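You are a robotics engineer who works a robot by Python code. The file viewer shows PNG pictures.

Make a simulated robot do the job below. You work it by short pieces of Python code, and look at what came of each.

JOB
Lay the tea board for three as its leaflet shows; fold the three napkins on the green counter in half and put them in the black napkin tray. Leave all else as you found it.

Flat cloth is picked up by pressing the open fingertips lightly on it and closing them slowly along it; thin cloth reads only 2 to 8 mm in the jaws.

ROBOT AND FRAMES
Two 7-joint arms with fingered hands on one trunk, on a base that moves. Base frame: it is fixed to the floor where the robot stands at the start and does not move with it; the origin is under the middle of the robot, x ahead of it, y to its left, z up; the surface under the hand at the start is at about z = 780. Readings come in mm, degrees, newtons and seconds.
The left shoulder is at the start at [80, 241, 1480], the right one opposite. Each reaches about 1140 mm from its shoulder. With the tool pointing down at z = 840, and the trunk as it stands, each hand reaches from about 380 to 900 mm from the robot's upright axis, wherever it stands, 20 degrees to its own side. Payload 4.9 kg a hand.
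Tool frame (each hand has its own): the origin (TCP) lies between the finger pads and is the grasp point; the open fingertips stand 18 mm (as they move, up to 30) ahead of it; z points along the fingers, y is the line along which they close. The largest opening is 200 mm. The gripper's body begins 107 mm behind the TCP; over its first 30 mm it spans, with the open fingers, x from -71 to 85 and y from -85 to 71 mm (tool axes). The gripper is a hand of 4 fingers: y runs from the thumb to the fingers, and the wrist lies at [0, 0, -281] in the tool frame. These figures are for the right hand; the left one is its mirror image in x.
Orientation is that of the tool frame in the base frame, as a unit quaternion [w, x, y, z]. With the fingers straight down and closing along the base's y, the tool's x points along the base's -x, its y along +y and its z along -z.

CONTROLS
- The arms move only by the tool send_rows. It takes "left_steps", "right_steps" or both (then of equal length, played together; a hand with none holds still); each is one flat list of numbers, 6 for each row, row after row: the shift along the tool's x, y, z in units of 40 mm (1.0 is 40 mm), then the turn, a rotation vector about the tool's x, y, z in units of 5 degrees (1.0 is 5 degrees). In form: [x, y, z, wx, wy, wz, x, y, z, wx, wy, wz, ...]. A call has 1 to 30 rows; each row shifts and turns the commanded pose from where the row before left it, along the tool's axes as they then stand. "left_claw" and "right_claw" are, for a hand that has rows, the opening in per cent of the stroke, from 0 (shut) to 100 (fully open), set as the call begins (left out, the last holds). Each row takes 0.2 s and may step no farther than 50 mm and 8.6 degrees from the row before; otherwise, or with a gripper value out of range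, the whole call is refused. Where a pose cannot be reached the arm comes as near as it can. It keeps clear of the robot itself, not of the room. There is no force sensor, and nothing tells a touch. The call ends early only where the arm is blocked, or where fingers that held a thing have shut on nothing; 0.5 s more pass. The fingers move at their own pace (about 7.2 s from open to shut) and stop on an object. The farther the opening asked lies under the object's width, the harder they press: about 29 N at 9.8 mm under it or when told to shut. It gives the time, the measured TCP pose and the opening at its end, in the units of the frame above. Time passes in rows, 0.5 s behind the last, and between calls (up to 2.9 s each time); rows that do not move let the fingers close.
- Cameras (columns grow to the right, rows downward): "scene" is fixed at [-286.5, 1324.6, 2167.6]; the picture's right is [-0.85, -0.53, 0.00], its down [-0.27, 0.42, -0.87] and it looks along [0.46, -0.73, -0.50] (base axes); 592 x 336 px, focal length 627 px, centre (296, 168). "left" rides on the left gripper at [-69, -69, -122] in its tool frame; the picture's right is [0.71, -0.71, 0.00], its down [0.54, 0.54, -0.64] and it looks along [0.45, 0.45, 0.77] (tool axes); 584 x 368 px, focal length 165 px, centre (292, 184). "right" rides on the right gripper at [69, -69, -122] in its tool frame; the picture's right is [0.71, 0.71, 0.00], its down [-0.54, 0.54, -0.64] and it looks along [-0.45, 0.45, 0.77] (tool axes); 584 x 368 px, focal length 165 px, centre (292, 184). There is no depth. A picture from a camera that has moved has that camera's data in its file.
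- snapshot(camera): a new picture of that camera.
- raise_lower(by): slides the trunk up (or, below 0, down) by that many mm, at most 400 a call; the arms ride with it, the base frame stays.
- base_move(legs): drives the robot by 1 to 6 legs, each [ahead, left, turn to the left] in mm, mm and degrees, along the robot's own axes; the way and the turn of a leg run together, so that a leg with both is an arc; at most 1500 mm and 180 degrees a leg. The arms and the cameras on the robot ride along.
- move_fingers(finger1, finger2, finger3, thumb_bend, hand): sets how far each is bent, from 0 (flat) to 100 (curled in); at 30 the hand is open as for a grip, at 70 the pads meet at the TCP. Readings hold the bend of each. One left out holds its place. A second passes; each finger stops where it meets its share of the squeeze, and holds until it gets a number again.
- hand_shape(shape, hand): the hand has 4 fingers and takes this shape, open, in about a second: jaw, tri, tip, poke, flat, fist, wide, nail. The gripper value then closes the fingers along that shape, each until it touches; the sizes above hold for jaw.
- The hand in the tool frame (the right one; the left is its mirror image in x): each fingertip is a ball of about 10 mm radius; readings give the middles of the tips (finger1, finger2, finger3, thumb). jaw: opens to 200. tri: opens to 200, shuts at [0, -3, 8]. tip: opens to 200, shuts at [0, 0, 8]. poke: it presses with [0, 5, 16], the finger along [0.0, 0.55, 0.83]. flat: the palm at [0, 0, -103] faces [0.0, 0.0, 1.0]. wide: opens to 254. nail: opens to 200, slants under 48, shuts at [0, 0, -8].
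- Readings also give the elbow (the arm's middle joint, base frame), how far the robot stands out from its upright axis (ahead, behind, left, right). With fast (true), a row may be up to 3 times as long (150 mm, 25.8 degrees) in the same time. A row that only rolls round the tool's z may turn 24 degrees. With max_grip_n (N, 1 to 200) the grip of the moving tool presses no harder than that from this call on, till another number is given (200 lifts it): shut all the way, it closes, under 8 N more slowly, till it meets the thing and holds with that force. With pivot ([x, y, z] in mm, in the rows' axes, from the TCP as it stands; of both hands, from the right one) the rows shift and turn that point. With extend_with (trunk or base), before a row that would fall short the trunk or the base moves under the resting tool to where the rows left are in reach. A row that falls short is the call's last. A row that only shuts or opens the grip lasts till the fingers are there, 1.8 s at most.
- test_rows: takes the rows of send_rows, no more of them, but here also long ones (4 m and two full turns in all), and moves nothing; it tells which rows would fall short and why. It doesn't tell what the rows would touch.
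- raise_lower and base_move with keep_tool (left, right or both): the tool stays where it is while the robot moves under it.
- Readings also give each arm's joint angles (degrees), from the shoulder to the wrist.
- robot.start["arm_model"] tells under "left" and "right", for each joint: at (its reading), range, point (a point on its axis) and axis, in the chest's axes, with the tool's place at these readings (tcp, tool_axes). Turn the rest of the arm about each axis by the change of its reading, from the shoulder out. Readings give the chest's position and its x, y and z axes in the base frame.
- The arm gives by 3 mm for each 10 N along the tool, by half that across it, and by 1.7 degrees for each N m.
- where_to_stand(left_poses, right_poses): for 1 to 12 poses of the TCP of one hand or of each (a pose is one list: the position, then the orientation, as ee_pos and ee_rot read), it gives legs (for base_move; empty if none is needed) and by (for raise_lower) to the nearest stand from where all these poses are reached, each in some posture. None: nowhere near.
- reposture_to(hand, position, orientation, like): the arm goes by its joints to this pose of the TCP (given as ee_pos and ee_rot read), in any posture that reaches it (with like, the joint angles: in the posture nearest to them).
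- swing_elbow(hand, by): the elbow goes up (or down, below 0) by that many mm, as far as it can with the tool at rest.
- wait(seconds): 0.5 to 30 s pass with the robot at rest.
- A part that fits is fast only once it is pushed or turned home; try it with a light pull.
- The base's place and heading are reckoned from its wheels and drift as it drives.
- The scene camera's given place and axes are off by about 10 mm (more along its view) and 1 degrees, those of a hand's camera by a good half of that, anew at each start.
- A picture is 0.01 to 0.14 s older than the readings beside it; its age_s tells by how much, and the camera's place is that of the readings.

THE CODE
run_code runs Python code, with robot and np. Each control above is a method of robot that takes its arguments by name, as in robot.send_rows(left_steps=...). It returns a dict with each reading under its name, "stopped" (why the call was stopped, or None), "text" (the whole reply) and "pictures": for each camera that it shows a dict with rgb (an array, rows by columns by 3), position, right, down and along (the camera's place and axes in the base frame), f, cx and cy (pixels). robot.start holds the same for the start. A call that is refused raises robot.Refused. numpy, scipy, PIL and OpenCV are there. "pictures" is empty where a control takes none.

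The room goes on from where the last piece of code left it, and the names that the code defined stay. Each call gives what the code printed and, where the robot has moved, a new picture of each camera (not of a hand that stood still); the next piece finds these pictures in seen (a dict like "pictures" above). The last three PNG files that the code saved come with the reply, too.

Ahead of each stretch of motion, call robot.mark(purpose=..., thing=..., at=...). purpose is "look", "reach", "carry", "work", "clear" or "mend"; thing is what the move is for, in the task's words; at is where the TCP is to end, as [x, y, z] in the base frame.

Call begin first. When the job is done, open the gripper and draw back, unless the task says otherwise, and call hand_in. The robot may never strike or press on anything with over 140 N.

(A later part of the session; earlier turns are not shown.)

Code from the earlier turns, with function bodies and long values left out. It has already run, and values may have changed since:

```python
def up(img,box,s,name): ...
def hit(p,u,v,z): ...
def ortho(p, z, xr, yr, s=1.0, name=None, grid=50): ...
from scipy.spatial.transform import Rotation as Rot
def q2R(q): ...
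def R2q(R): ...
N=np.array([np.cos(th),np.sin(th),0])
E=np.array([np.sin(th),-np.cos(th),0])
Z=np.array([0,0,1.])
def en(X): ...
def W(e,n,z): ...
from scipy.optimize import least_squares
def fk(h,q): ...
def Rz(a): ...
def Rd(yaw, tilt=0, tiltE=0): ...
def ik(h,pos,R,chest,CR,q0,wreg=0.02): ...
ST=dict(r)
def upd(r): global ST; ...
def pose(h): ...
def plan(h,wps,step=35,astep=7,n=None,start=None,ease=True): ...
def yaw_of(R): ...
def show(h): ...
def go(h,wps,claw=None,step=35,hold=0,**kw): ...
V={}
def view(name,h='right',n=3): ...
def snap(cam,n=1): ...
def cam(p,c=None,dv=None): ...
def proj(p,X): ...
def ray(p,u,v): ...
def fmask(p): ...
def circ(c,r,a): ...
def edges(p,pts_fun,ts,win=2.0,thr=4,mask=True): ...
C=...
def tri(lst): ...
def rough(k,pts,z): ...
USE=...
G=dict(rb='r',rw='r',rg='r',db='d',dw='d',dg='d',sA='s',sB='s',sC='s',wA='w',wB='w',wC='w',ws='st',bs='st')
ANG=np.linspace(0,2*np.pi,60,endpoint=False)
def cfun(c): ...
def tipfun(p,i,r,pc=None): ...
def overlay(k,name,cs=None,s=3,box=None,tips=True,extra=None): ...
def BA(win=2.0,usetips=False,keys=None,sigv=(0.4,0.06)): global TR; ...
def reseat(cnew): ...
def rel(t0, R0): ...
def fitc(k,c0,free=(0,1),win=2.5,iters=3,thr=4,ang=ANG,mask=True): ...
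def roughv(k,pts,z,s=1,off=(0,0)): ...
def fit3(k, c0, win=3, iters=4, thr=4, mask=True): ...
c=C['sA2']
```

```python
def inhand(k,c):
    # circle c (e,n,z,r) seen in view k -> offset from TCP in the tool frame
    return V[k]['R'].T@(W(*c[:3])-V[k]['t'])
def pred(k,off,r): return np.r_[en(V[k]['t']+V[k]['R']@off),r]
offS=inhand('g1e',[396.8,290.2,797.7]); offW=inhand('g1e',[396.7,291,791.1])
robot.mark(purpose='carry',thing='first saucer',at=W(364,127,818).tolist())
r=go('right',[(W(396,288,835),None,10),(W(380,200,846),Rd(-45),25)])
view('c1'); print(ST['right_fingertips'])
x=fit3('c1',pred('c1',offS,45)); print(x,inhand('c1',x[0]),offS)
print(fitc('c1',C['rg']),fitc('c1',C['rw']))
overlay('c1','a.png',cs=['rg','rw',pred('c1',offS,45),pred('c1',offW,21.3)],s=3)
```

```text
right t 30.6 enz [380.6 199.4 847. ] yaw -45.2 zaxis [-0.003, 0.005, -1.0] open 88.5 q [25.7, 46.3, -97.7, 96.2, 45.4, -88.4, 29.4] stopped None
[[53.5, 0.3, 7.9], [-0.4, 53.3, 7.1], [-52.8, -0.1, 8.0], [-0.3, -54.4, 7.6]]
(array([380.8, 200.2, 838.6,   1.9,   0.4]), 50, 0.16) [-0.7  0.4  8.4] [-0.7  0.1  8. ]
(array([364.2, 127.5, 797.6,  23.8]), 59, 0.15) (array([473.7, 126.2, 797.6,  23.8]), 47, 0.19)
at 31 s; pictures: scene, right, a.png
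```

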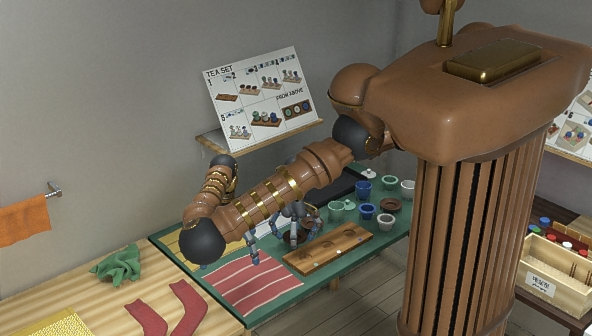

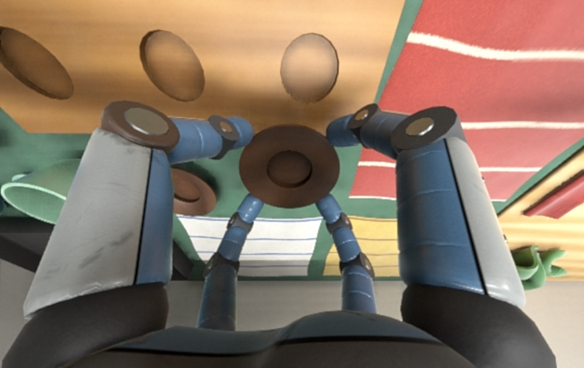

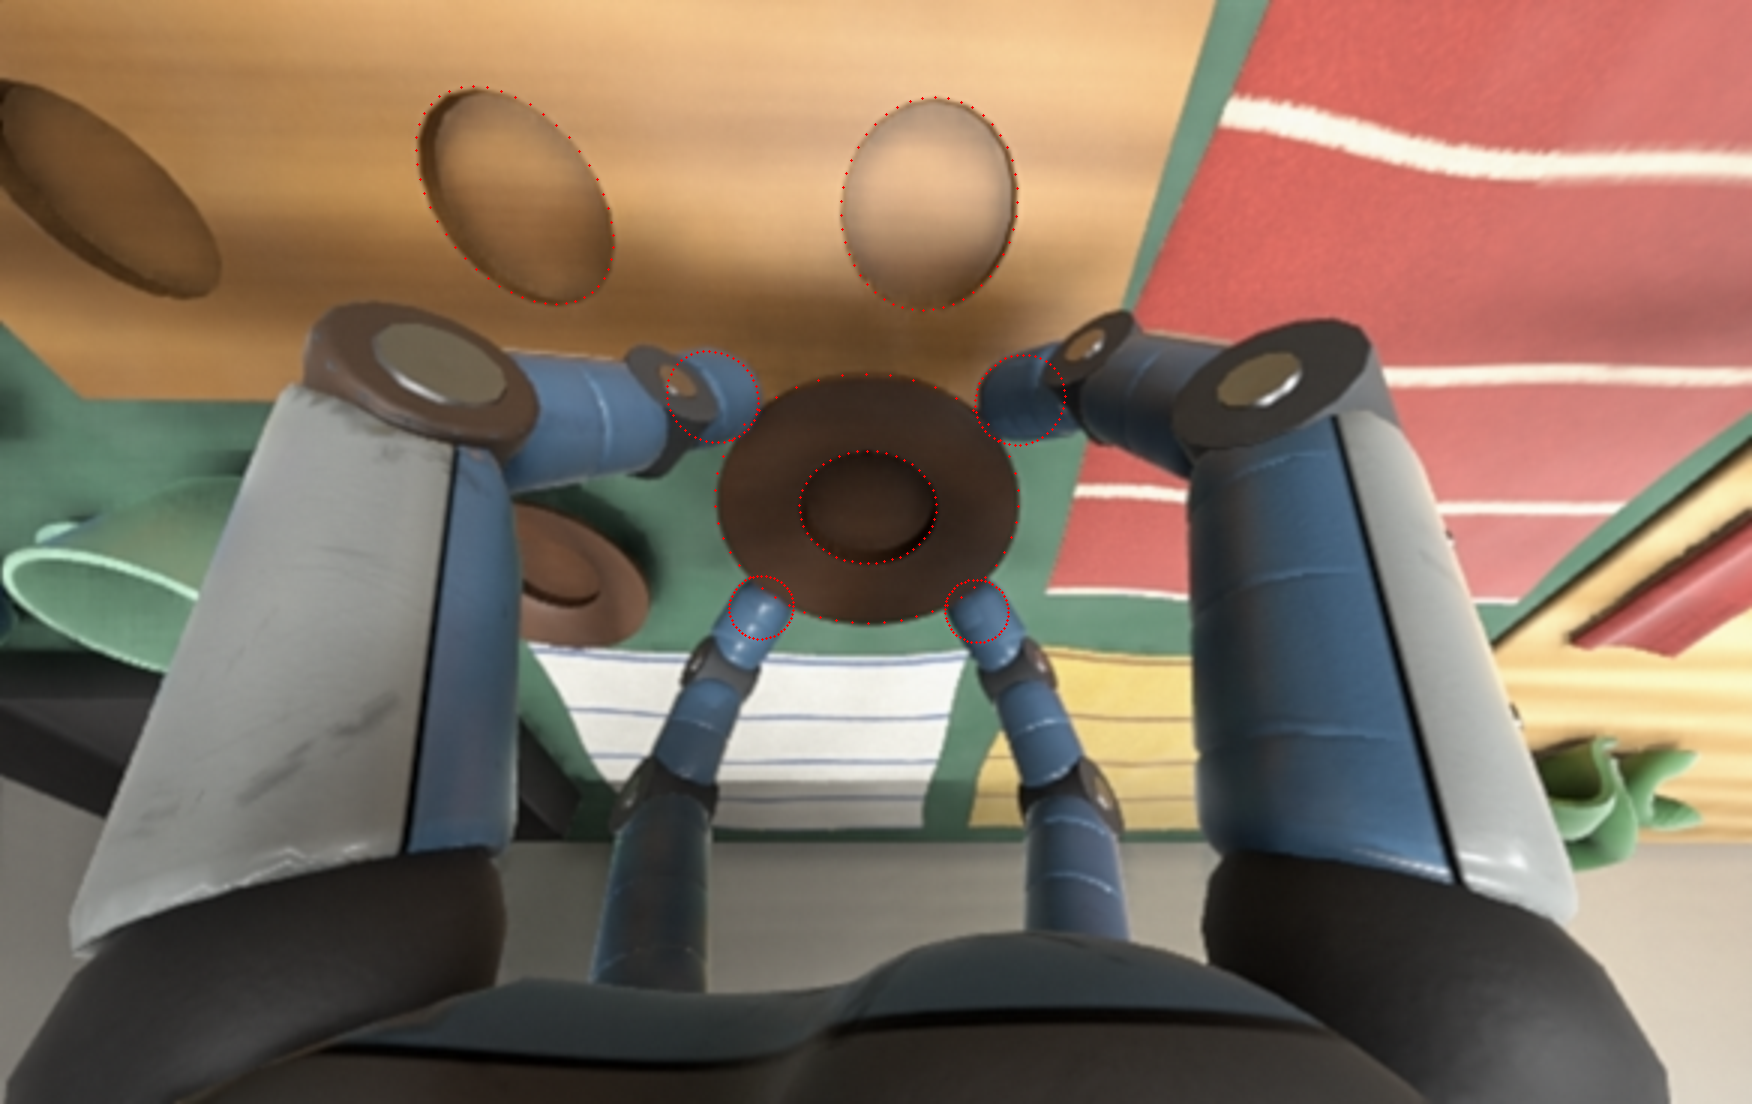

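```python
for z in (792,793,794):
    print(fitc('c1',[473.7,126.2,z,23.8],free=(2,),win=1.2,ang=np.linspace(-.8,.8,25)),fitc('c1',[583.5,125,z,23.8],free=(2,),win=1.5,ang=np.linspace(-.5,1.4,25)))
def tcp_for(c,off,R): return W(*c[:3])-R@off
R=Rd(-45); off=inhand('c1',x[0])
T=tcp_for([364.2,127.5,811],off,R); print(en(T))
r=go('right',[(T+Z*20,R,25),(T+Z*9,R,8)])
view('p1'); x=fit3('p1',pred('p1',off,45)); print(x,fitc('p1',C['dg'],ang=ANG[::3]),C['dg'])
overlay('p1','a.png',cs=['dg','dw','rw',pred('p1',off,45)],s=3)
```

```text
(array([473.7, 126.2, 790.9,  23.8]), 21, 0.22) (array([583.5, 125. , 790.7,  23.8]), 14, 0.22)
(array([473.7, 126.2, 793. ,  23.8]), 0, 9) (array([583.5, 125. , 793. ,  23.8]), 0, 9)
(array([473.7, 126.2, 794. ,  23.8]), 0, 9) (array([583.5, 125. , 794. ,  23.8]), 0, 9)
[364.  126.8 819.4]
right t 32.0 enz [364.5 127.  827.5] yaw -45.2 zaxis [0.003, -0.003, -1.0] open 88.5 q [26.9, 42.3, -103.0, 101.2, 41.0, -89.8, 35.5] stopped None
(array([364.6, 127.3, 819.6,   1.1,  -0.1]), 47, 0.18) (array([363.3,  72.2, 798.8,   7.6]), 20, 0.16) [363.4  72.3 798.8   7.6]
at 32 s; pictures: scene, right, a.png
```

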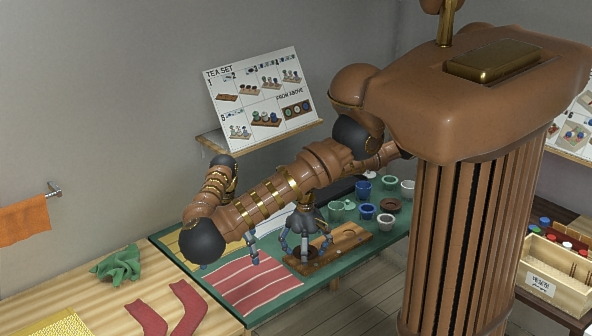

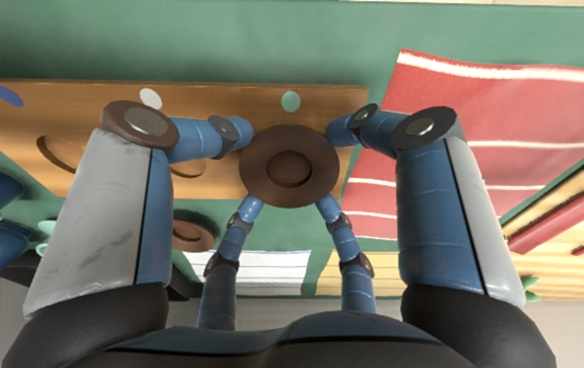

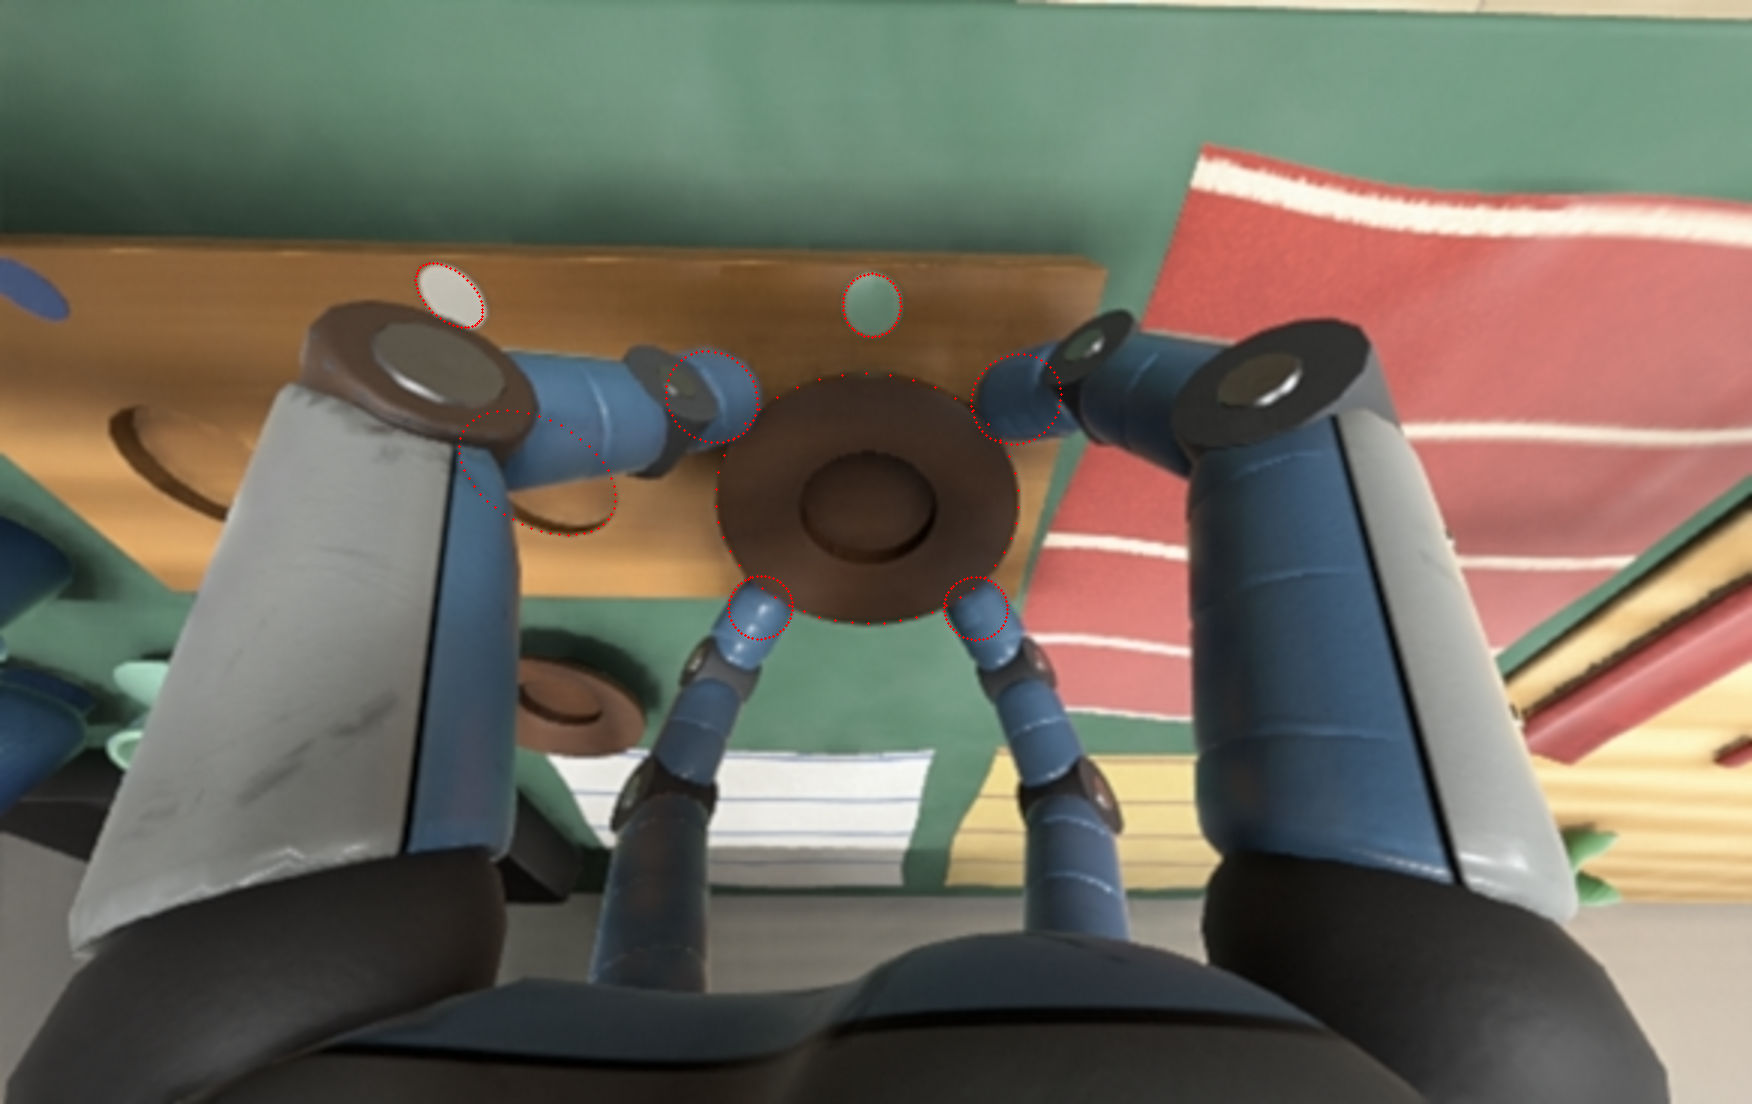

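```python
p,R=pose('right')
r=go('right',[(p+W(364.2,127.5,809.4)-W(*x[0][:3]),R,4)])
view('p1b'); x=fit3('p1b',pred('p1b',off,45)); print(x,inhand('p1b',x[0]),off)
if x[0][2]<811.5:
    robot.mark(purpose='clear',thing='first saucer',at=(p+Z*20).tolist())
    r=go('right',[],claw=54,hold=1)
    view('p1c'); print(fit3('p1c',np.r_[x[0][:3],45]))
```

```text
right t 32.8 enz [363.2 127.5 819.2] yaw -45.0 zaxis [0.003, -0.003, -1.0] open 88.9 q [26.7, 41.9, -103.2, 100.1, 40.6, -88.9, 35.1] stopped None
(array([363.7, 127.7, 811.7,   1. ,   0.2]), 50, 0.22) [-0.6 -0.2  7.5] [-0.7  0.4  8.4]
at 33 s; pictures: scene, right
```

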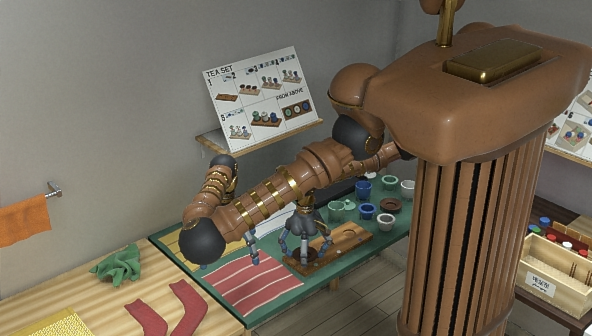

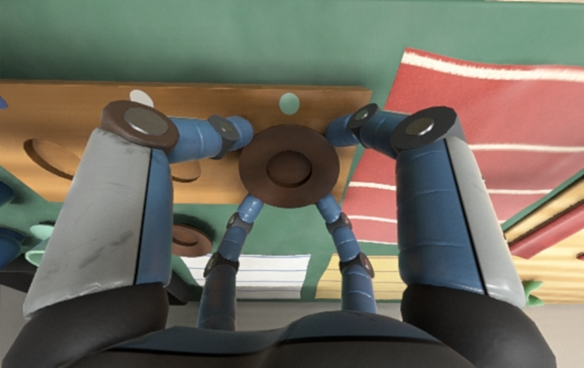

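```python
robot.mark(purpose='clear',thing='first saucer',at=W(364,128,850).tolist())
r=go('right',[],claw=56,hold=1)
view('p1c'); print(fit3('p1c',np.r_[x[0][:3],45]))
c=C['sB']
robot.mark(purpose='reach',thing='second saucer',at=W(c[0],c[1],806).tolist())
r=go('right',[(W(366,129,852),Rd(-45),20),(W(470,215,862),Rd(-45),35)])
view('a2'); print(fitc('a2',np.r_[x[0][:3],45],free=(0,1,2)),fitc('a2',C['sB']),fitc('a2',C['rw']),fitc('a2',C['rb']))
overlay('a2','a.png',cs=['sB','rw','rb','gc',np.r_[x[0][:3],45]],s=3)
```

```text
right t 34.5 enz [363.2 127.4 819.6] yaw -45.0 zaxis [0.0, 0.0, -1.0] open 116.2 q [26.9, 41.9, -103.3, 100.3, 40.4, -88.8, 35.2] stopped None
(array([363.9, 127.4, 810.5,   1.5,  -0.1]), 58, 0.18)
right t 36.2 enz [469.9 215.4 859.8] yaw -45.0 zaxis [0.0, -0.006, -1.0] open 111.9 q [38.1, 49.2, -102.2, 101.5, 47.9, -88.5, 23.9] stopped None
(array([364. , 127.9, 812.1,  45. ]), 23, 0.09) (array([527.1, 265.9, 797.7,  45. ]), 52, 0.11) (array([473.8, 126.2, 797.6,  23.8]), 56, 0.21) (array([583.6, 124.8, 797.6,  23.8]), 53, 0.23)
at 36 s; pictures: scene, right, a.png
```

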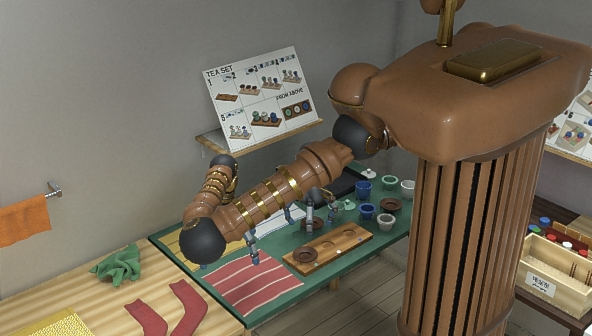

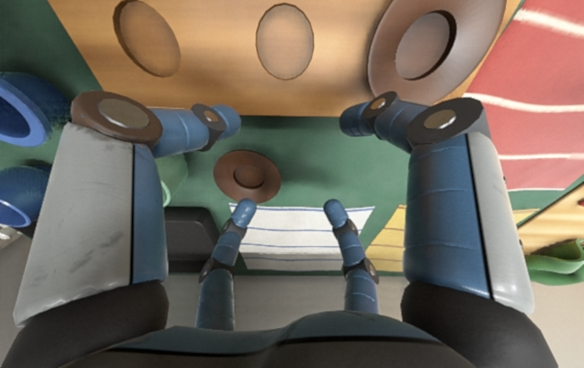

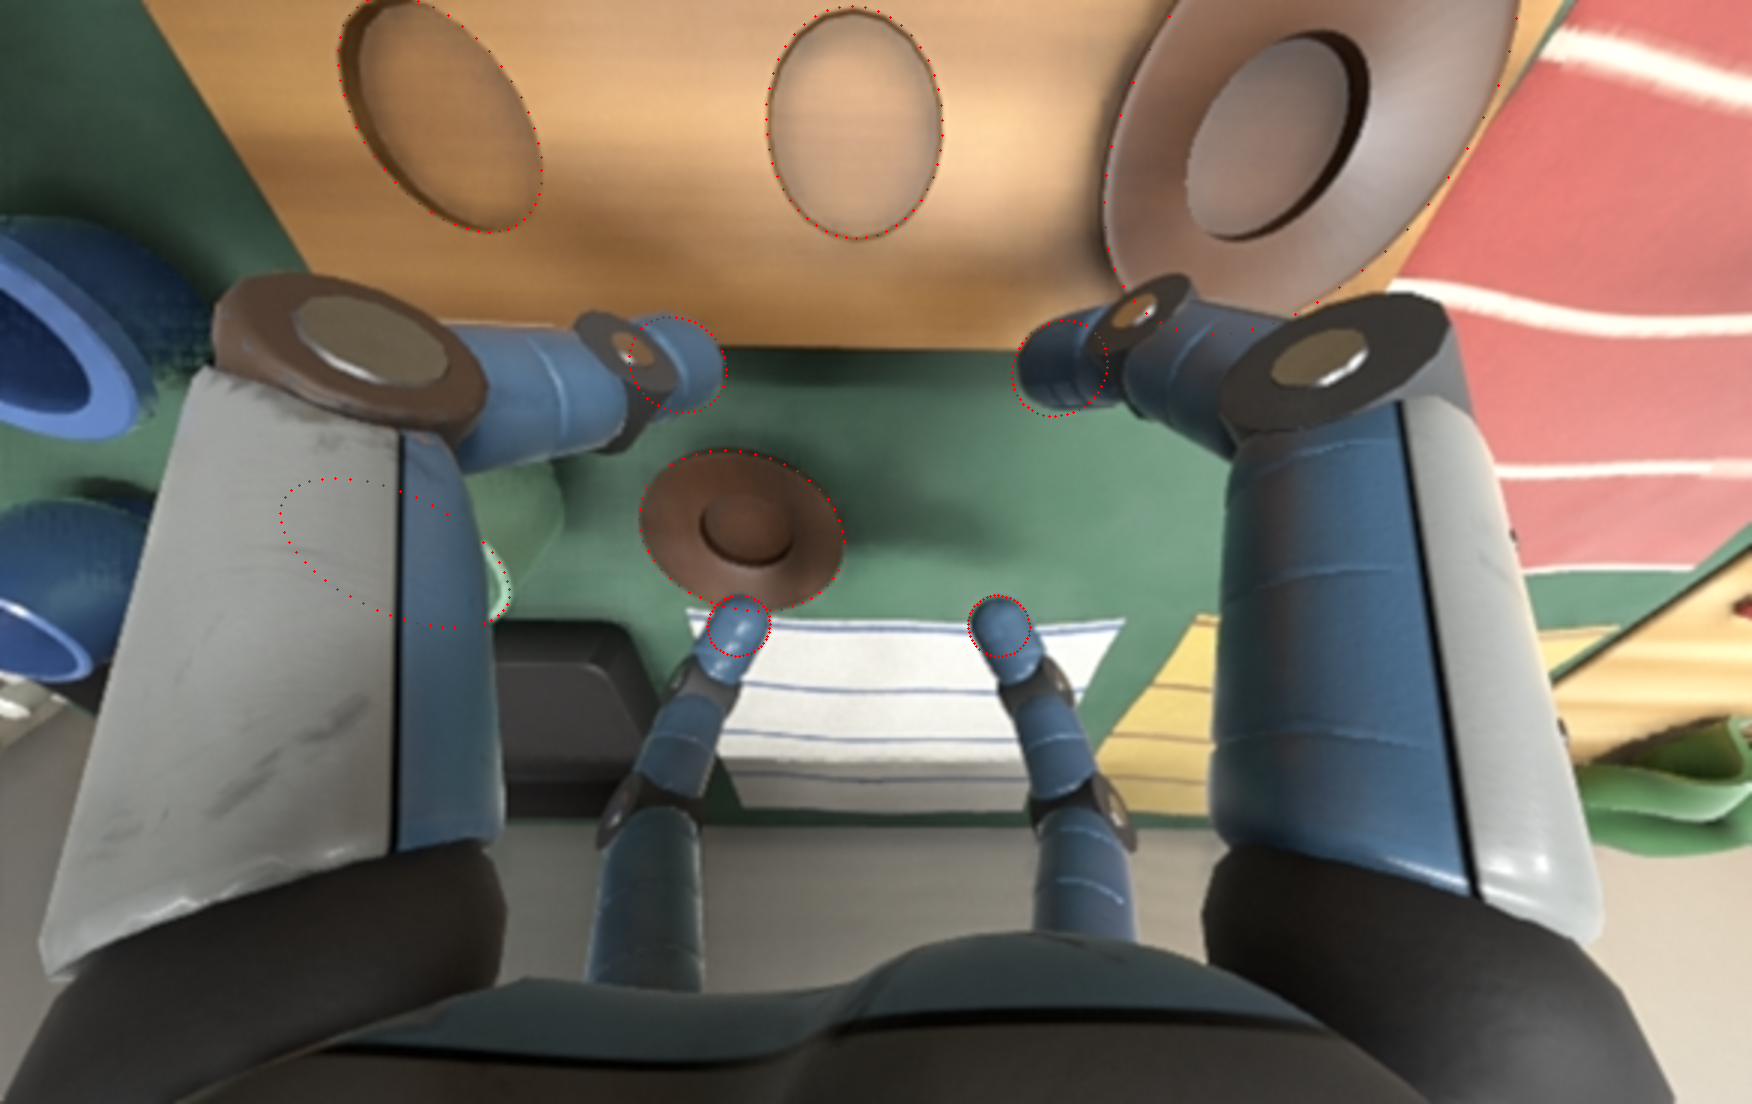

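```python
def tool_pt(k,uv,axis,val):
    p=V[k]; pc=cam(p); o=p['R'].T@(pc['position']-p['t']); d=p['R'].T@ray(pc,uv[0]/3,uv[1]/3); s=(val-o[axis])/d[axis]; return o+s*d
for k,pts in (('a2',[(632,348),(372,340)]),('c1',[(678,381),(440,364)]),('v3',[(586,314),(318,322)]),('v0',[(433,193),(328,330)])):
    print(k,V[k]['tips'][0],[tool_pt(k,uv,1,-12) for uv in pts])
C['bc']=roughv('v0',[(545,540),(595,503),(678,565),(630,600)],843.7,3); C['wc']=roughv('v0',[(420,50),(580,238),(655,150),(470,170)],843.7,3)
print(C['bc'],C['wc'])
C['bc']=fitc('v0',np.r_[C['bc'][:3],33.2])[0]; C['wc']=fitc('v0',np.r_[C['wc'][:3],33.2],win=4)[0]
C['gs']=roughv('v1',[(0,190),(50,196),(95,160),(80,80),(20,10)],821,3); C['bl']=roughv('v0',[(695,0),(730,55),(785,78),(840,50),(864,0)],786.4,3); C['wl']=roughv('v1',[(0,245),(50,255),(80,268),(10,335),(60,358)],786.4,3)
for n in('bc','wc','gs','bl','wl'): print(n,C[n])
overlay('v0','a.png',cs=['bc','wc','gs','bl','wl','sC'],s=3)
```

```text
a2 [64.8  0.4  8. ] [array([ 306.1,  -12. , -549.3]), array([ 156.8,  -12. , -216.6])]
c1 [53.5  0.3  7.9] [array([ 2022. ,   -12. , -3682.6]), array([ 178.7,  -12. , -247.9])]
v3 [78.   0.4  8.7] [array([ 198.8,  -12. , -354.4]), array([ 146.4,  -12. , -201.5])]
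v0 [109.   -0.6   7.6] [array([ 124.1,  -12. , -221.1]), array([ 150.9,  -12. , -205.8])]
[819.5 272.8 843.7  34.1] [959.9 153.6 843.7  33.4]
bc [819.2 274.4 843.7  33.2]
wc [959.8 153.7 843.7  33.2]
gs [967.4 249.4 821.   44.1]
bl [966.7  71.4 786.4  32.9]
wl [974.8 382.7 786.4  35.1]
at 36 s; pictures: a.png
```

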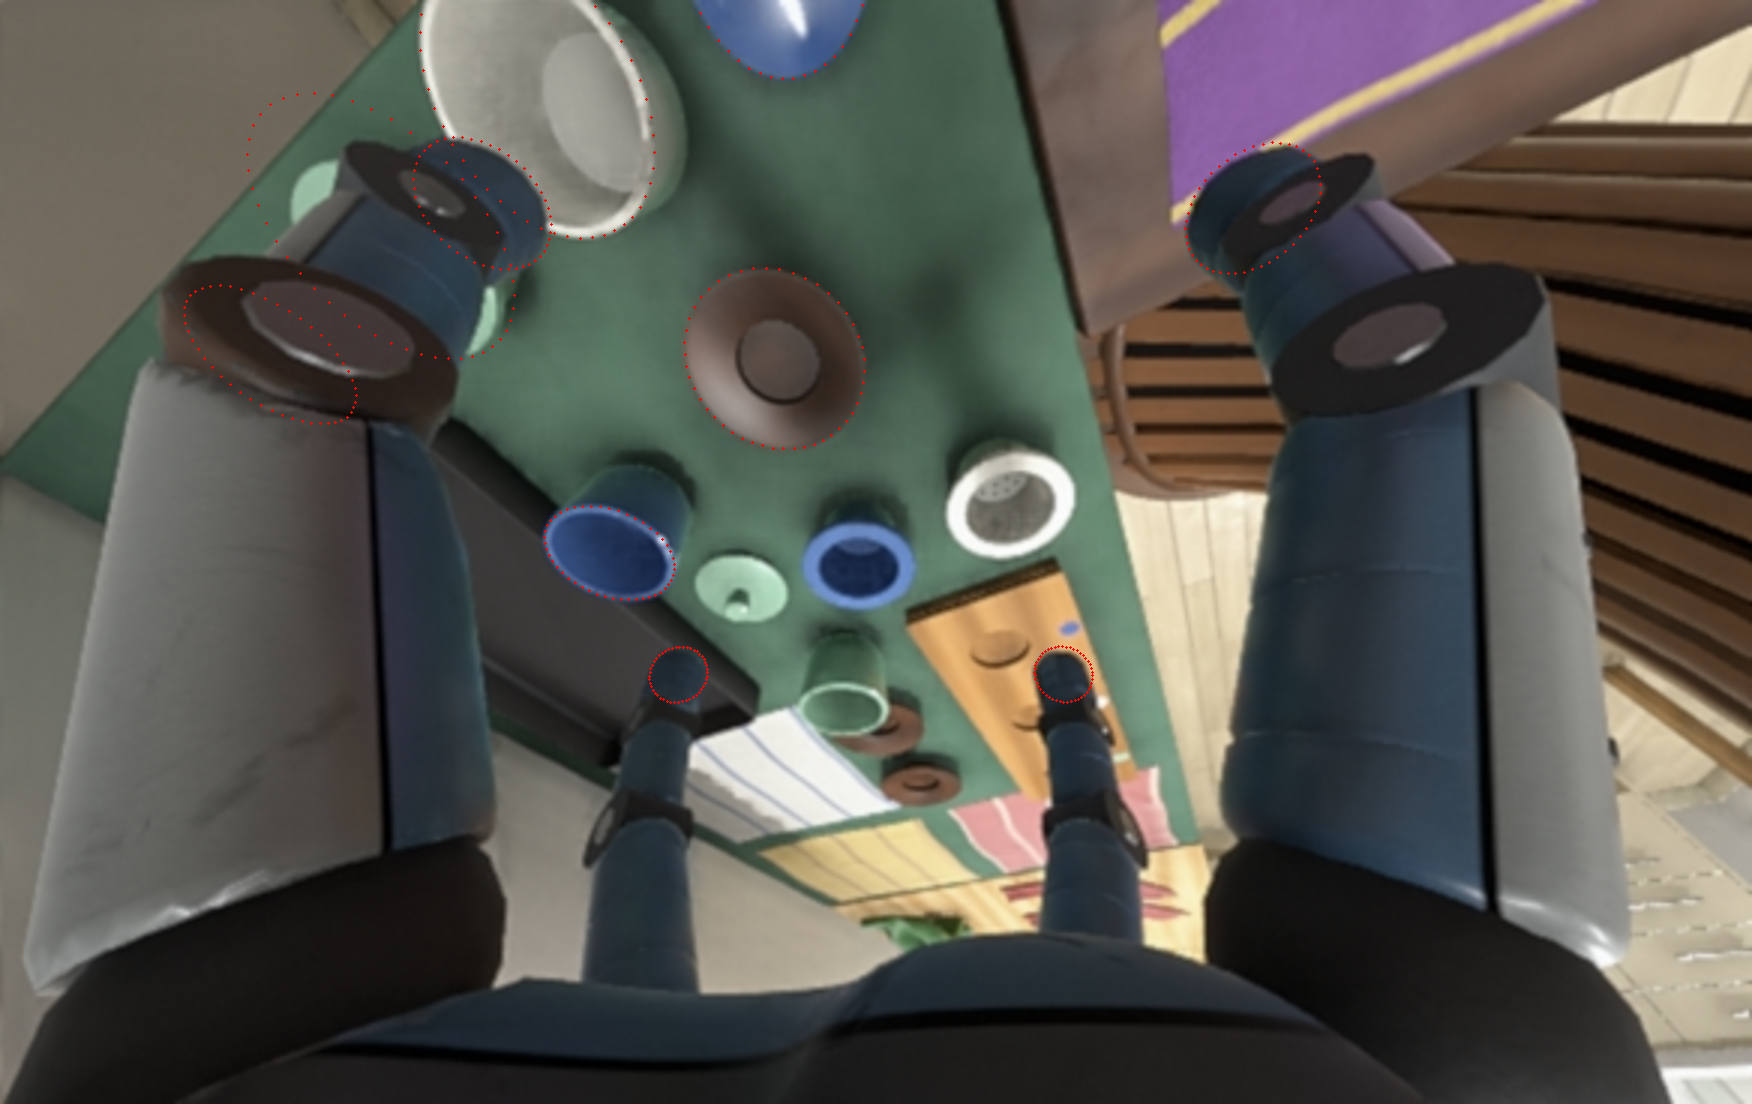

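```python
for k,pts in (('a2',[(1135,312),(1320,357)]),('c1',[(1085,345),(1262,380)]),('v3',[(1186,277),(1372,340)]),('v0',[(1292,203),(1390,337)])):
    print(k,V[k]['tips'][0],[tool_pt(k,uv,1,-12) for uv in pts])
for k,pts in (('a2',[(632,348),(372,340)]),('c1',[(678,381),(440,364)]),('v3',[(586,314),(318,322)]),('v0',[(433,193),(328,330)])):
    print(k,V[k]['tips'][3],[tool_pt(k,uv,0,14) for uv in pts])
C['gs']=roughv('v0',[(292,210),(305,170),(335,160),(498,305),(470,355)],821,3); print(C['gs'])
C['gs']=fitc('v1',np.r_[C['gs'][:3],35],win=4)[0]; print(C['gs'])
for uv in [(456,418),(759,690),(752,715),(610,767)]: print('tray',en(hit(cam(V['v0']),uv[0]/3,uv[1]/3,805)))
```

```text
a2 [64.8  0.4  8. ] [array([ 79.7, -12. , -17.4]), array([ 86. , -12. , -54.9])]
c1 [53.5  0.3  7.9] [array([ 70.6, -12. , -15. ]), array([ 81. , -12. , -52.5])]
v3 [78.   0.4  8.7] [array([ 88.1, -12. , -19.2]), array([ 89.7, -12. , -57.2])]
v0 [109.   -0.6   7.6] [array([103.4, -12. , -20.1]), array([ 90.9, -12. , -57.2])]
a2 [  0.  -64.8   8.8] [array([ 14. , -71.4, -23.9]), array([ 14. , -87.3, -57.7])]
c1 [ -0.3 -54.4   7.6] [array([ 14. , -62.6, -23.1]), array([ 14. , -82.4, -55.1])]
v3 [ -0.7 -77.8   8.1] [array([ 14. , -79.2, -24.4]), array([ 14. , -90.5, -59.6])]
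v0 [  -0.1 -109.6    8.1] [array([  14. , -102.6,  -24.6]), array([ 14. , -90.3, -60. ])]
[960.5 254.7 821.   35.4]
[960. 254. 821.  35.]
tray [910.7 309.7 805. ]
tray [642.5 315.1 805. ]
tray [615.6 342.6 805. ]
tray [609.5 520.9 805. ]
at 36 s; pictures: none, as the robot has not moved
```

```python
OB={}
def setob(n,c,top,r=None): OB[n]=(c[0],c[1],top,r or c[3])
for n in('gc','bc','wc'): setob(n,C[n],845)
for n in('gs','bs','ws'): setob(n,C[n],823)
for n in('gl','bl','wl'): setob(n,C[n],789,33.5); setob(n+'k',C[n],807,9)
for n in('sB','sC'): setob(n,C[n],799)
setob('S1',C['rg'],812,45)
BOX={'board':(303,644,58,186,798),'tray':(610,940,308,550,808)}
def fingers(op):
    rt=op/2+10; r1=np.interp(rt,[10,53.5,65,78,110],[35,70.6,80,88,103]); r2=np.interp(rt,[10,53.5,65,78,110],[62,82,87,90,91])
    K=np.array([[rt,8,10.5],[r1,-18,14],[r2,-56,17],[55,-125,18]]); s=np.linspace(0,3,25)
    return np.stack([np.interp(s,range(4),K[:,i]) for i in range(3)],1)
def clear(e,n,z,yaw,op,skip=(),detail=False):
    F=fingers(op); best=(1e9,None)
    for k in range(4):
        a=np.radians(yaw+90*k); pe=e+F[:,0]*np.cos(a); pn=n+F[:,0]*np.sin(a); pz=z-F[:,1]
        for nm,(oe,on,top,r) in OB.items():
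            if nm in skip: continue
            d=np.min(np.hypot(np.maximum(np.hypot(pe-oe,pn-on)-r,0),np.maximum(pz-top,0))-F[:,2])
            if d<best[0]: best=(round(d,1),nm)
        for nm,(e0,e1,n0,n1,top) in BOX.items():
            if nm in skip: continue
            d=np.min(np.sqrt(np.maximum(np.maximum(e0-pe,pe-e1),0)**2+np.maximum(np.maximum(n0-pn,pn-n1),0)**2+np.maximum(pz-top,0)**2)-F[:,2])
            if d<best[0]: best=(round(d,1),nm)
    return best
def yaws(c,z,op,skip): return [(y,)+tuple(map(lambda v: v if isinstance(v,str) else float(v),clear(c[0],c[1],z,y,op,skip))) for y in range(-90,0,10)]
print(yaws(C['sB'],806,112,['sB'])); print(yaws(C['sC'],806,112,['sC'])); print(yaws(C['rb'],819,108,['board']))
c=np.array([527,265.8,797.7,45]); R=Rd(-57)
print([clear(470+57*s,215+51*s,860,-45-12*s,112) for s in (0,.5,1)])
robot.mark(purpose='reach',thing='second saucer',at=W(c[0],c[1],806).tolist())
r=go('right',[(W(c[0]-3,c[1]-3,850),R,25),(W(c[0],c[1],830),R,18),(W(c[0],c[1],806),R,10)])
view('g2'); x=fit3('g2',c); print(x,inhand('g2',x[0]))
```

```text
[(-90, -15.5, 'gc'), (-80, -3.0, 'gc'), (-70, 4.0, 'board'), (-60, 6.3, 'tray'), (-50, 12.6, 'tray'), (-40, -1.5, 'gc'), (-30, -14.5, 'gc'), (-20, -15.5, 'gc'), (-10, -15.5, 'gc')]
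[(-90, -15.5, 'wc'), (-80, -15.5, 'wc'), (-70, -8.4, 'wc'), (-60, 1.9, 'bc'), (-50, 13.6, 'bc'), (-40, 18.2, 'bs'), (-30, 6.0, 'bs'), (-20, -5.5, 'wc'), (-10, -15.5, 'wc')]
[(-90, 9.0, 'gc'), (-80, 21.4, 'gc'), (-70, 27.5, 'bs'), (-60, 29.6, 'gc'), (-50, 16.2, 'gc'), (-40, 4.7, 'gc'), (-30, -3.3, 'gc'), (-20, -5.4, 'gc'), (-10, -0.7, 'gc')]
[(np.float64(37.8), 'S1'), (np.float64(42.5), 'sB'), (np.float64(29.7), 'gc')]
right t 38.0 enz [526.6 266.2 806.4] yaw -56.6 zaxis [0.004, -0.001, -1.0] open 111.9 q [41.2, 47.1, -100.8, 91.0, 46.3, -82.8, 23.8] stopped None
(array([527.1, 266.3, 797.2,   2.6,  -0.3]), 54, 0.24) [-0.5 -0.2  9.2]
at 38 s; pictures: scene, right
```

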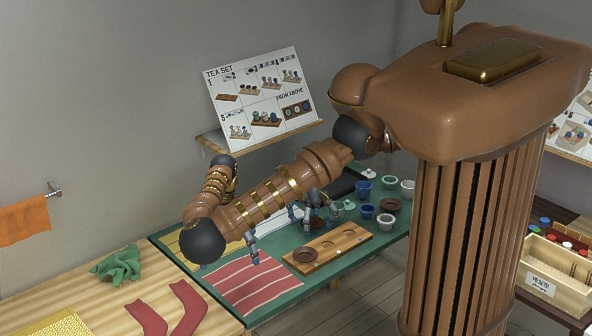

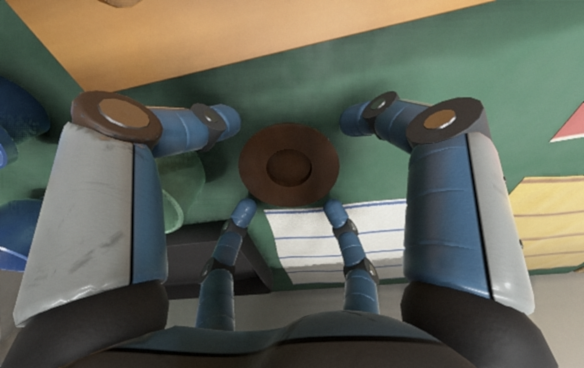

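```python
p,R=pose('right')
r=go('right',[(p-Z*0.7,R)],claw=43.5,hold=4); print(ST['right_fingertips'],ST['right_bend'])
view('g2b'); x=fit3('g2b',c); off=inhand('g2b',x[0]); print(x,off)
assert abs(off[2]-8.3)<1.8 and ST['right_opening']<91
R=Rd(-45); tg=[473.8,126.0,810.5]; T=tcp_for(tg,off,R)
robot.mark(purpose='carry',thing='second saucer',at=T.tolist())
r=go('right',[(W(526,264,838),None,11),(T+Z*26+N*10,R,30),(T+Z*10,R,9)])
view('p2'); x=fit3('p2',pred('p2',off,45)); off=inhand('p2',x[0]); print(x,off,fitc('p2',C['dw'],ang=ANG[::3]),C['dw'])
```

```text
right t 40.1 enz [527.1 265.9 805.9] yaw -56.6 zaxis [0.004, -0.001, -1.0] open 88.5 q [41.3, 47.0, -101.0, 91.0, 46.2, -82.8, 23.8] stopped None
[[52.3, 0.0, 8.2], [0.1, 51.2, 8.1], [-53.4, 0.2, 7.2], [0.3, -53.8, 7.1]] [53.0, 53.0, 53.0, 52.0]
(array([527.7, 267.1, 797.5,   2.7,  -0.2]), 43, 0.23) [-1.1  0.7  8.4]
right t 42.5 enz [472.8 124.7 828.2] yaw -45.2 zaxis [0.0, 0.0, -1.0] open 88.1 q [46.2, 45.2, -113.8, 110.1, 40.3, -88.3, 30.2] stopped None
(array([473.2, 125.4, 820.1,   1.1,   0.2]), 45, 0.24) [-0.9  0.2  8.1] (array([473.4,  70.7, 798.8,   7.6]), 20, 0.1) [473.2  70.4 798.8   7.6]
at 43 s; pictures: scene, right
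```

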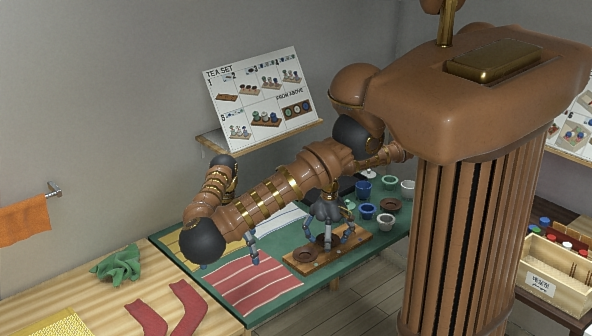

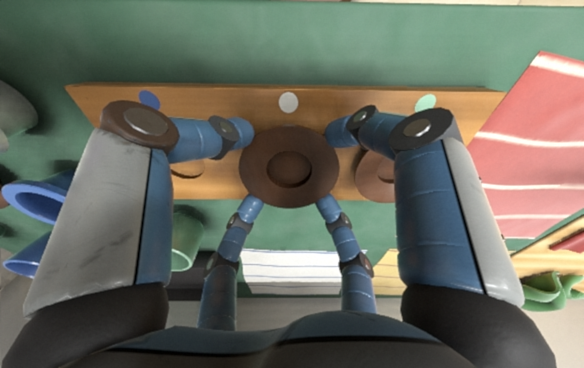

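```python
def settle(k,x,tg,r_,step=4):
    p,R=pose('right')
    go('right',[(p+W(*tg)-W(*x[:3]),R,step)])
    view(k); y=fit3(k,np.r_[tg[:2],tg[2]+.5,r_]); print('seated',y,inhand(k,y[0])); return y[0]
y=settle('p2b',x[0],[473.9,126.2,810.2],45)
assert y[2]<812.3
robot.mark(purpose='clear',thing='second saucer',at=W(474,126,850).tolist())
r=go('right',[],claw=55,hold=1)
view('p2c'); print(fit3('p2c',np.r_[y[:3],45])); setob('S2',C['rw'],812,45)
c=C['sC']
robot.mark(purpose='reach',thing='third saucer',at=W(c[0],c[1],806).tolist())
r=go('right',[(W(476,126,850),Rd(-45),20),(W(560,130,882),None,35),(W(c[0]-30,c[1],882),None,42),(W(c[0],c[1],868),Rd(-45),25)])
view('a3'); print(fitc('a3',C['sC']),fitc('a3',C['wC']),fitc('a3',C['bc']),fitc('a3',C['gs']))
overlay('a3','a.png',cs=['sC','bc','gs','wl','gl','bl','wc','bs','ws'],s=3)
```

```text
right t 43.4 enz [473.3 125.4 819.2] yaw -45.2 zaxis [-0.002, -0.001, -1.0] open 88.5 q [46.3, 44.8, -114.3, 109.0, 40.0, -87.3, 29.6] stopped None
seated (array([473.9, 126.6, 811.2,   0.2,   0.9]), 47, 0.22) [-1.3  0.4  8. ]
right t 44.9 enz [473.4 125.5 819.3] yaw -45.2 zaxis [0.0, 0.002, -1.0] open 115.4 q [46.2, 44.8, -114.3, 109.0, 39.8, -87.4, 29.8] stopped None
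(array([474.2, 126.7, 810.5,   1.4,  -0.3]), 59, 0.23)
right t 48.4 enz [851.  151.4 866.3] yaw -44.8 zaxis [-0.002, 0.0, -1.0] open 110.0 q [83.5, 68.7, -121.1, 112.1, 57.0, -71.8, -4.9] stopped None
(array([850.7, 152.1, 797.7,  45. ]), 59, 0.23) (array([850.4, 151.9, 791.1,  21.3]), 40, 0.17) (array([820.1, 273. , 843.7,  33.2]), 48, 0.16) (array([960.1, 254.2, 821. ,  35. ]), 42, 0.16)
at 48 s; pictures: scene, right, a.png
```

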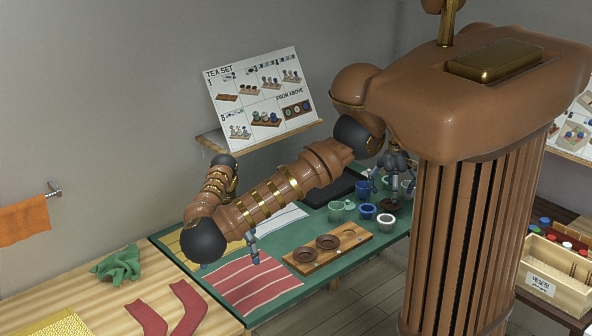

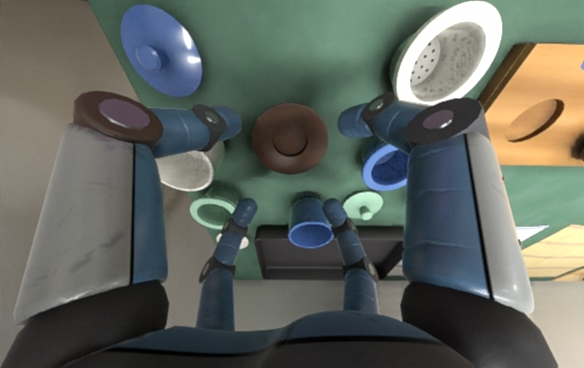

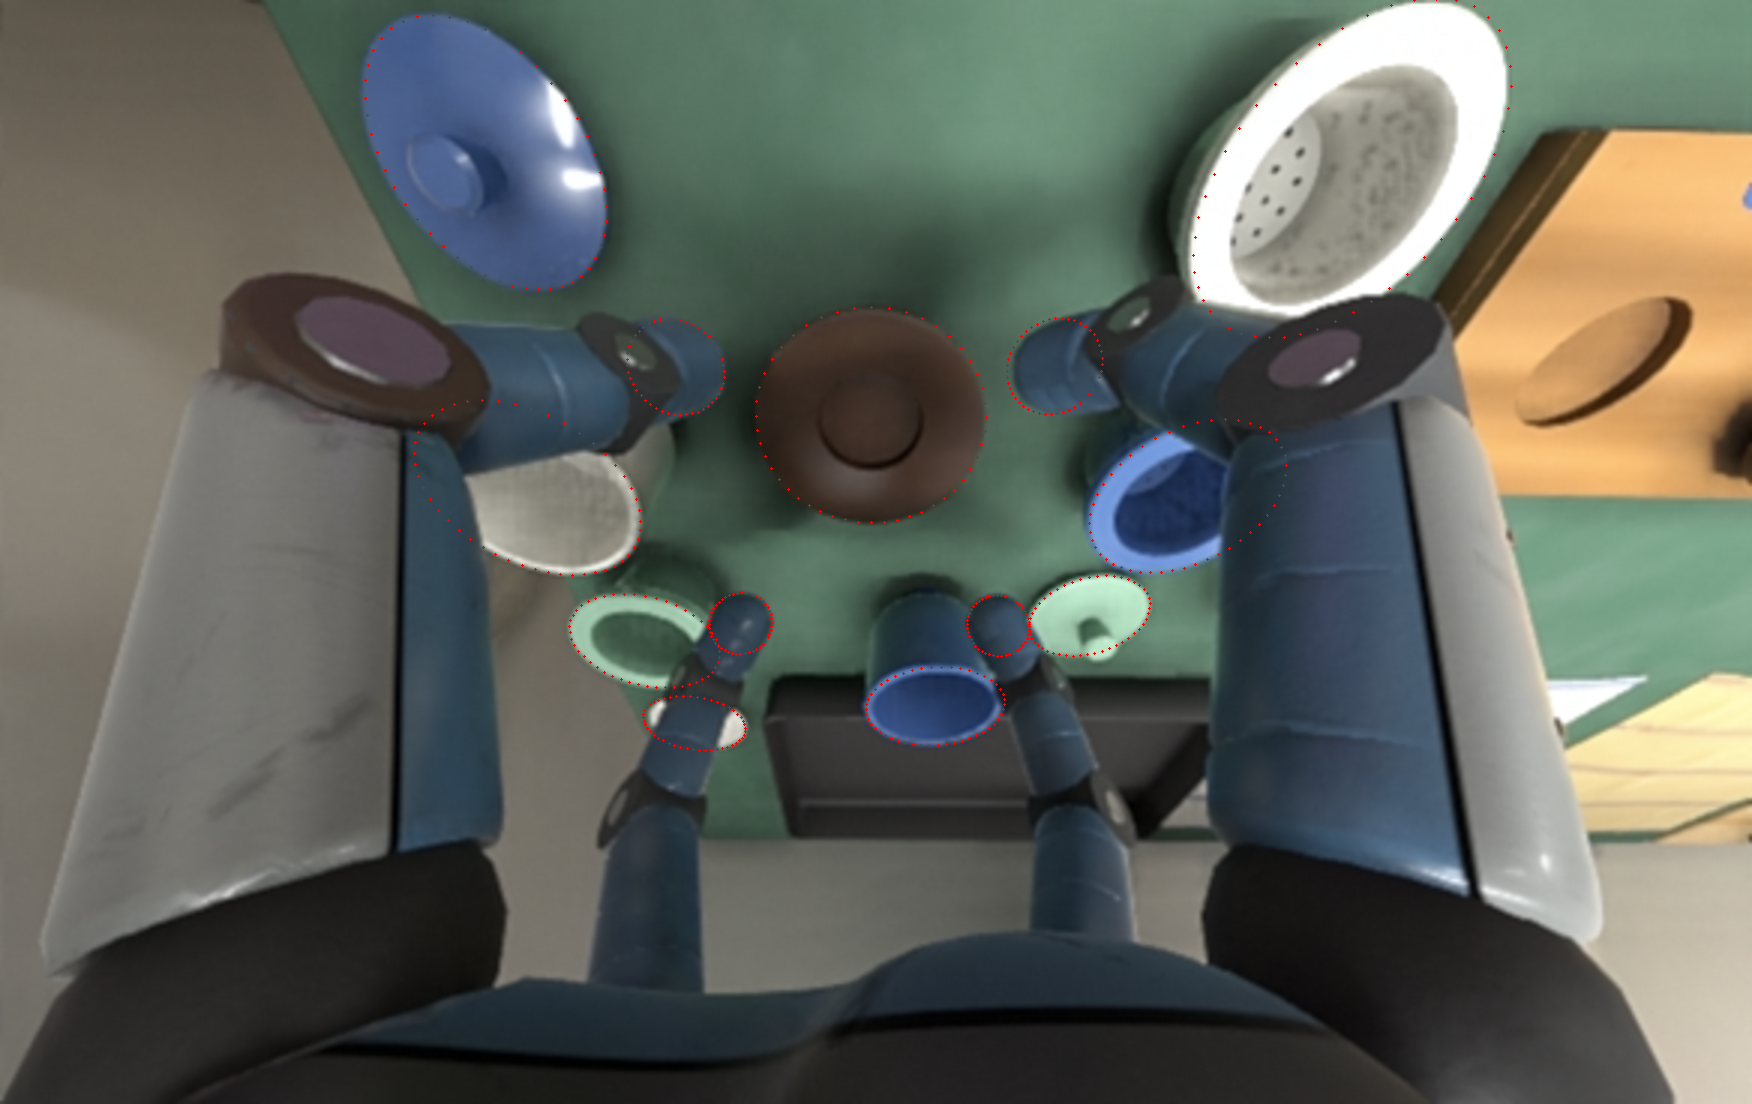

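```python
c=np.array([850.6,151.8,797.7,45]); R=Rd(-45)
r=go('right',[(W(c[0],c[1],830),R,20),(W(c[0],c[1],806),R,10)])
view('g3'); x=fit3('g3',c); off=inhand('g3',x[0]); print(x,off)
p,R=pose('right'); d=W(c[0],c[1],805.8)-p; print(d)
r=go('right',[(p+d*[0,0,1],R)],claw=43.5,hold=4); print(ST['right_fingertips'],ST['right_bend'])
view('g3b'); x=fit3('g3b',c); off=inhand('g3b',x[0]); print(x,off)
assert abs(off[2]-8.3)<1.8 and ST['right_opening']<91
R=Rd(-50); tg=[583.7,124.8,810.5]; T=tcp_for(tg,off,R)
robot.mark(purpose='carry',thing='third saucer',at=T.tolist())
r=go('right',[(W(850,151,826),None,10),(W(848,150,866),None,20),(W(640,125,866),R,36),(T+Z*28,R,25),(T+Z*10,R,9)])
view('p3'); x=fit3('p3',pred('p3',off,45)); off=inhand('p3',x[0]); print(x,off,fitc('p3',C['db'],ang=ANG[::3]),C['db'])
```

```text
right t 49.8 enz [849.8 152.  805.6] yaw -44.8 zaxis [-0.004, -0.001, -1.0] open 110.0 q [82.4, 64.3, -124.1, 105.3, 53.6, -67.8, -6.8] stopped None
(array([850.8, 152.2, 798.4,  -0.8,  -0.1]), 55, 0.17) [-0.9 -0.7  7.2]
[-0.4 -0.7  0.2]
right t 52.3 enz [850.  151.8 806.4] yaw -45.2 zaxis [-0.004, -0.001, -1.0] open 88.9 q [82.6, 64.3, -124.0, 105.4, 53.6, -68.0, -6.3] stopped None
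[[53.2, 1.2, 7.5], [0.1, 53.0, 6.7], [-52.5, 0.4, 8.3], [0.0, -53.5, 7.6]] [53.0, 53.0, 53.0, 52.0]
(array([850.5, 153.1, 798.3,  -0.1,   0.2]), 48, 0.22) [-1.3  0.6  8.1]
right t 56.5 enz [584.2 123.  827.8] yaw -50.0 zaxis [0.001, 0.002, -1.0] open 87.4 q [63.1, 50.0, -121.2, 115.3, 40.9, -85.0, 26.3] stopped None
(array([584.9, 123.5, 819. ,   1.2,   0.4]), 44, 0.22) [-0.9 -0.1  8.8] (array([583.4,  69.4, 798.8,   7.6]), 20, 0.55) [583.1  68.7 798.8   7.6]
at 57 s; pictures: scene, right
```

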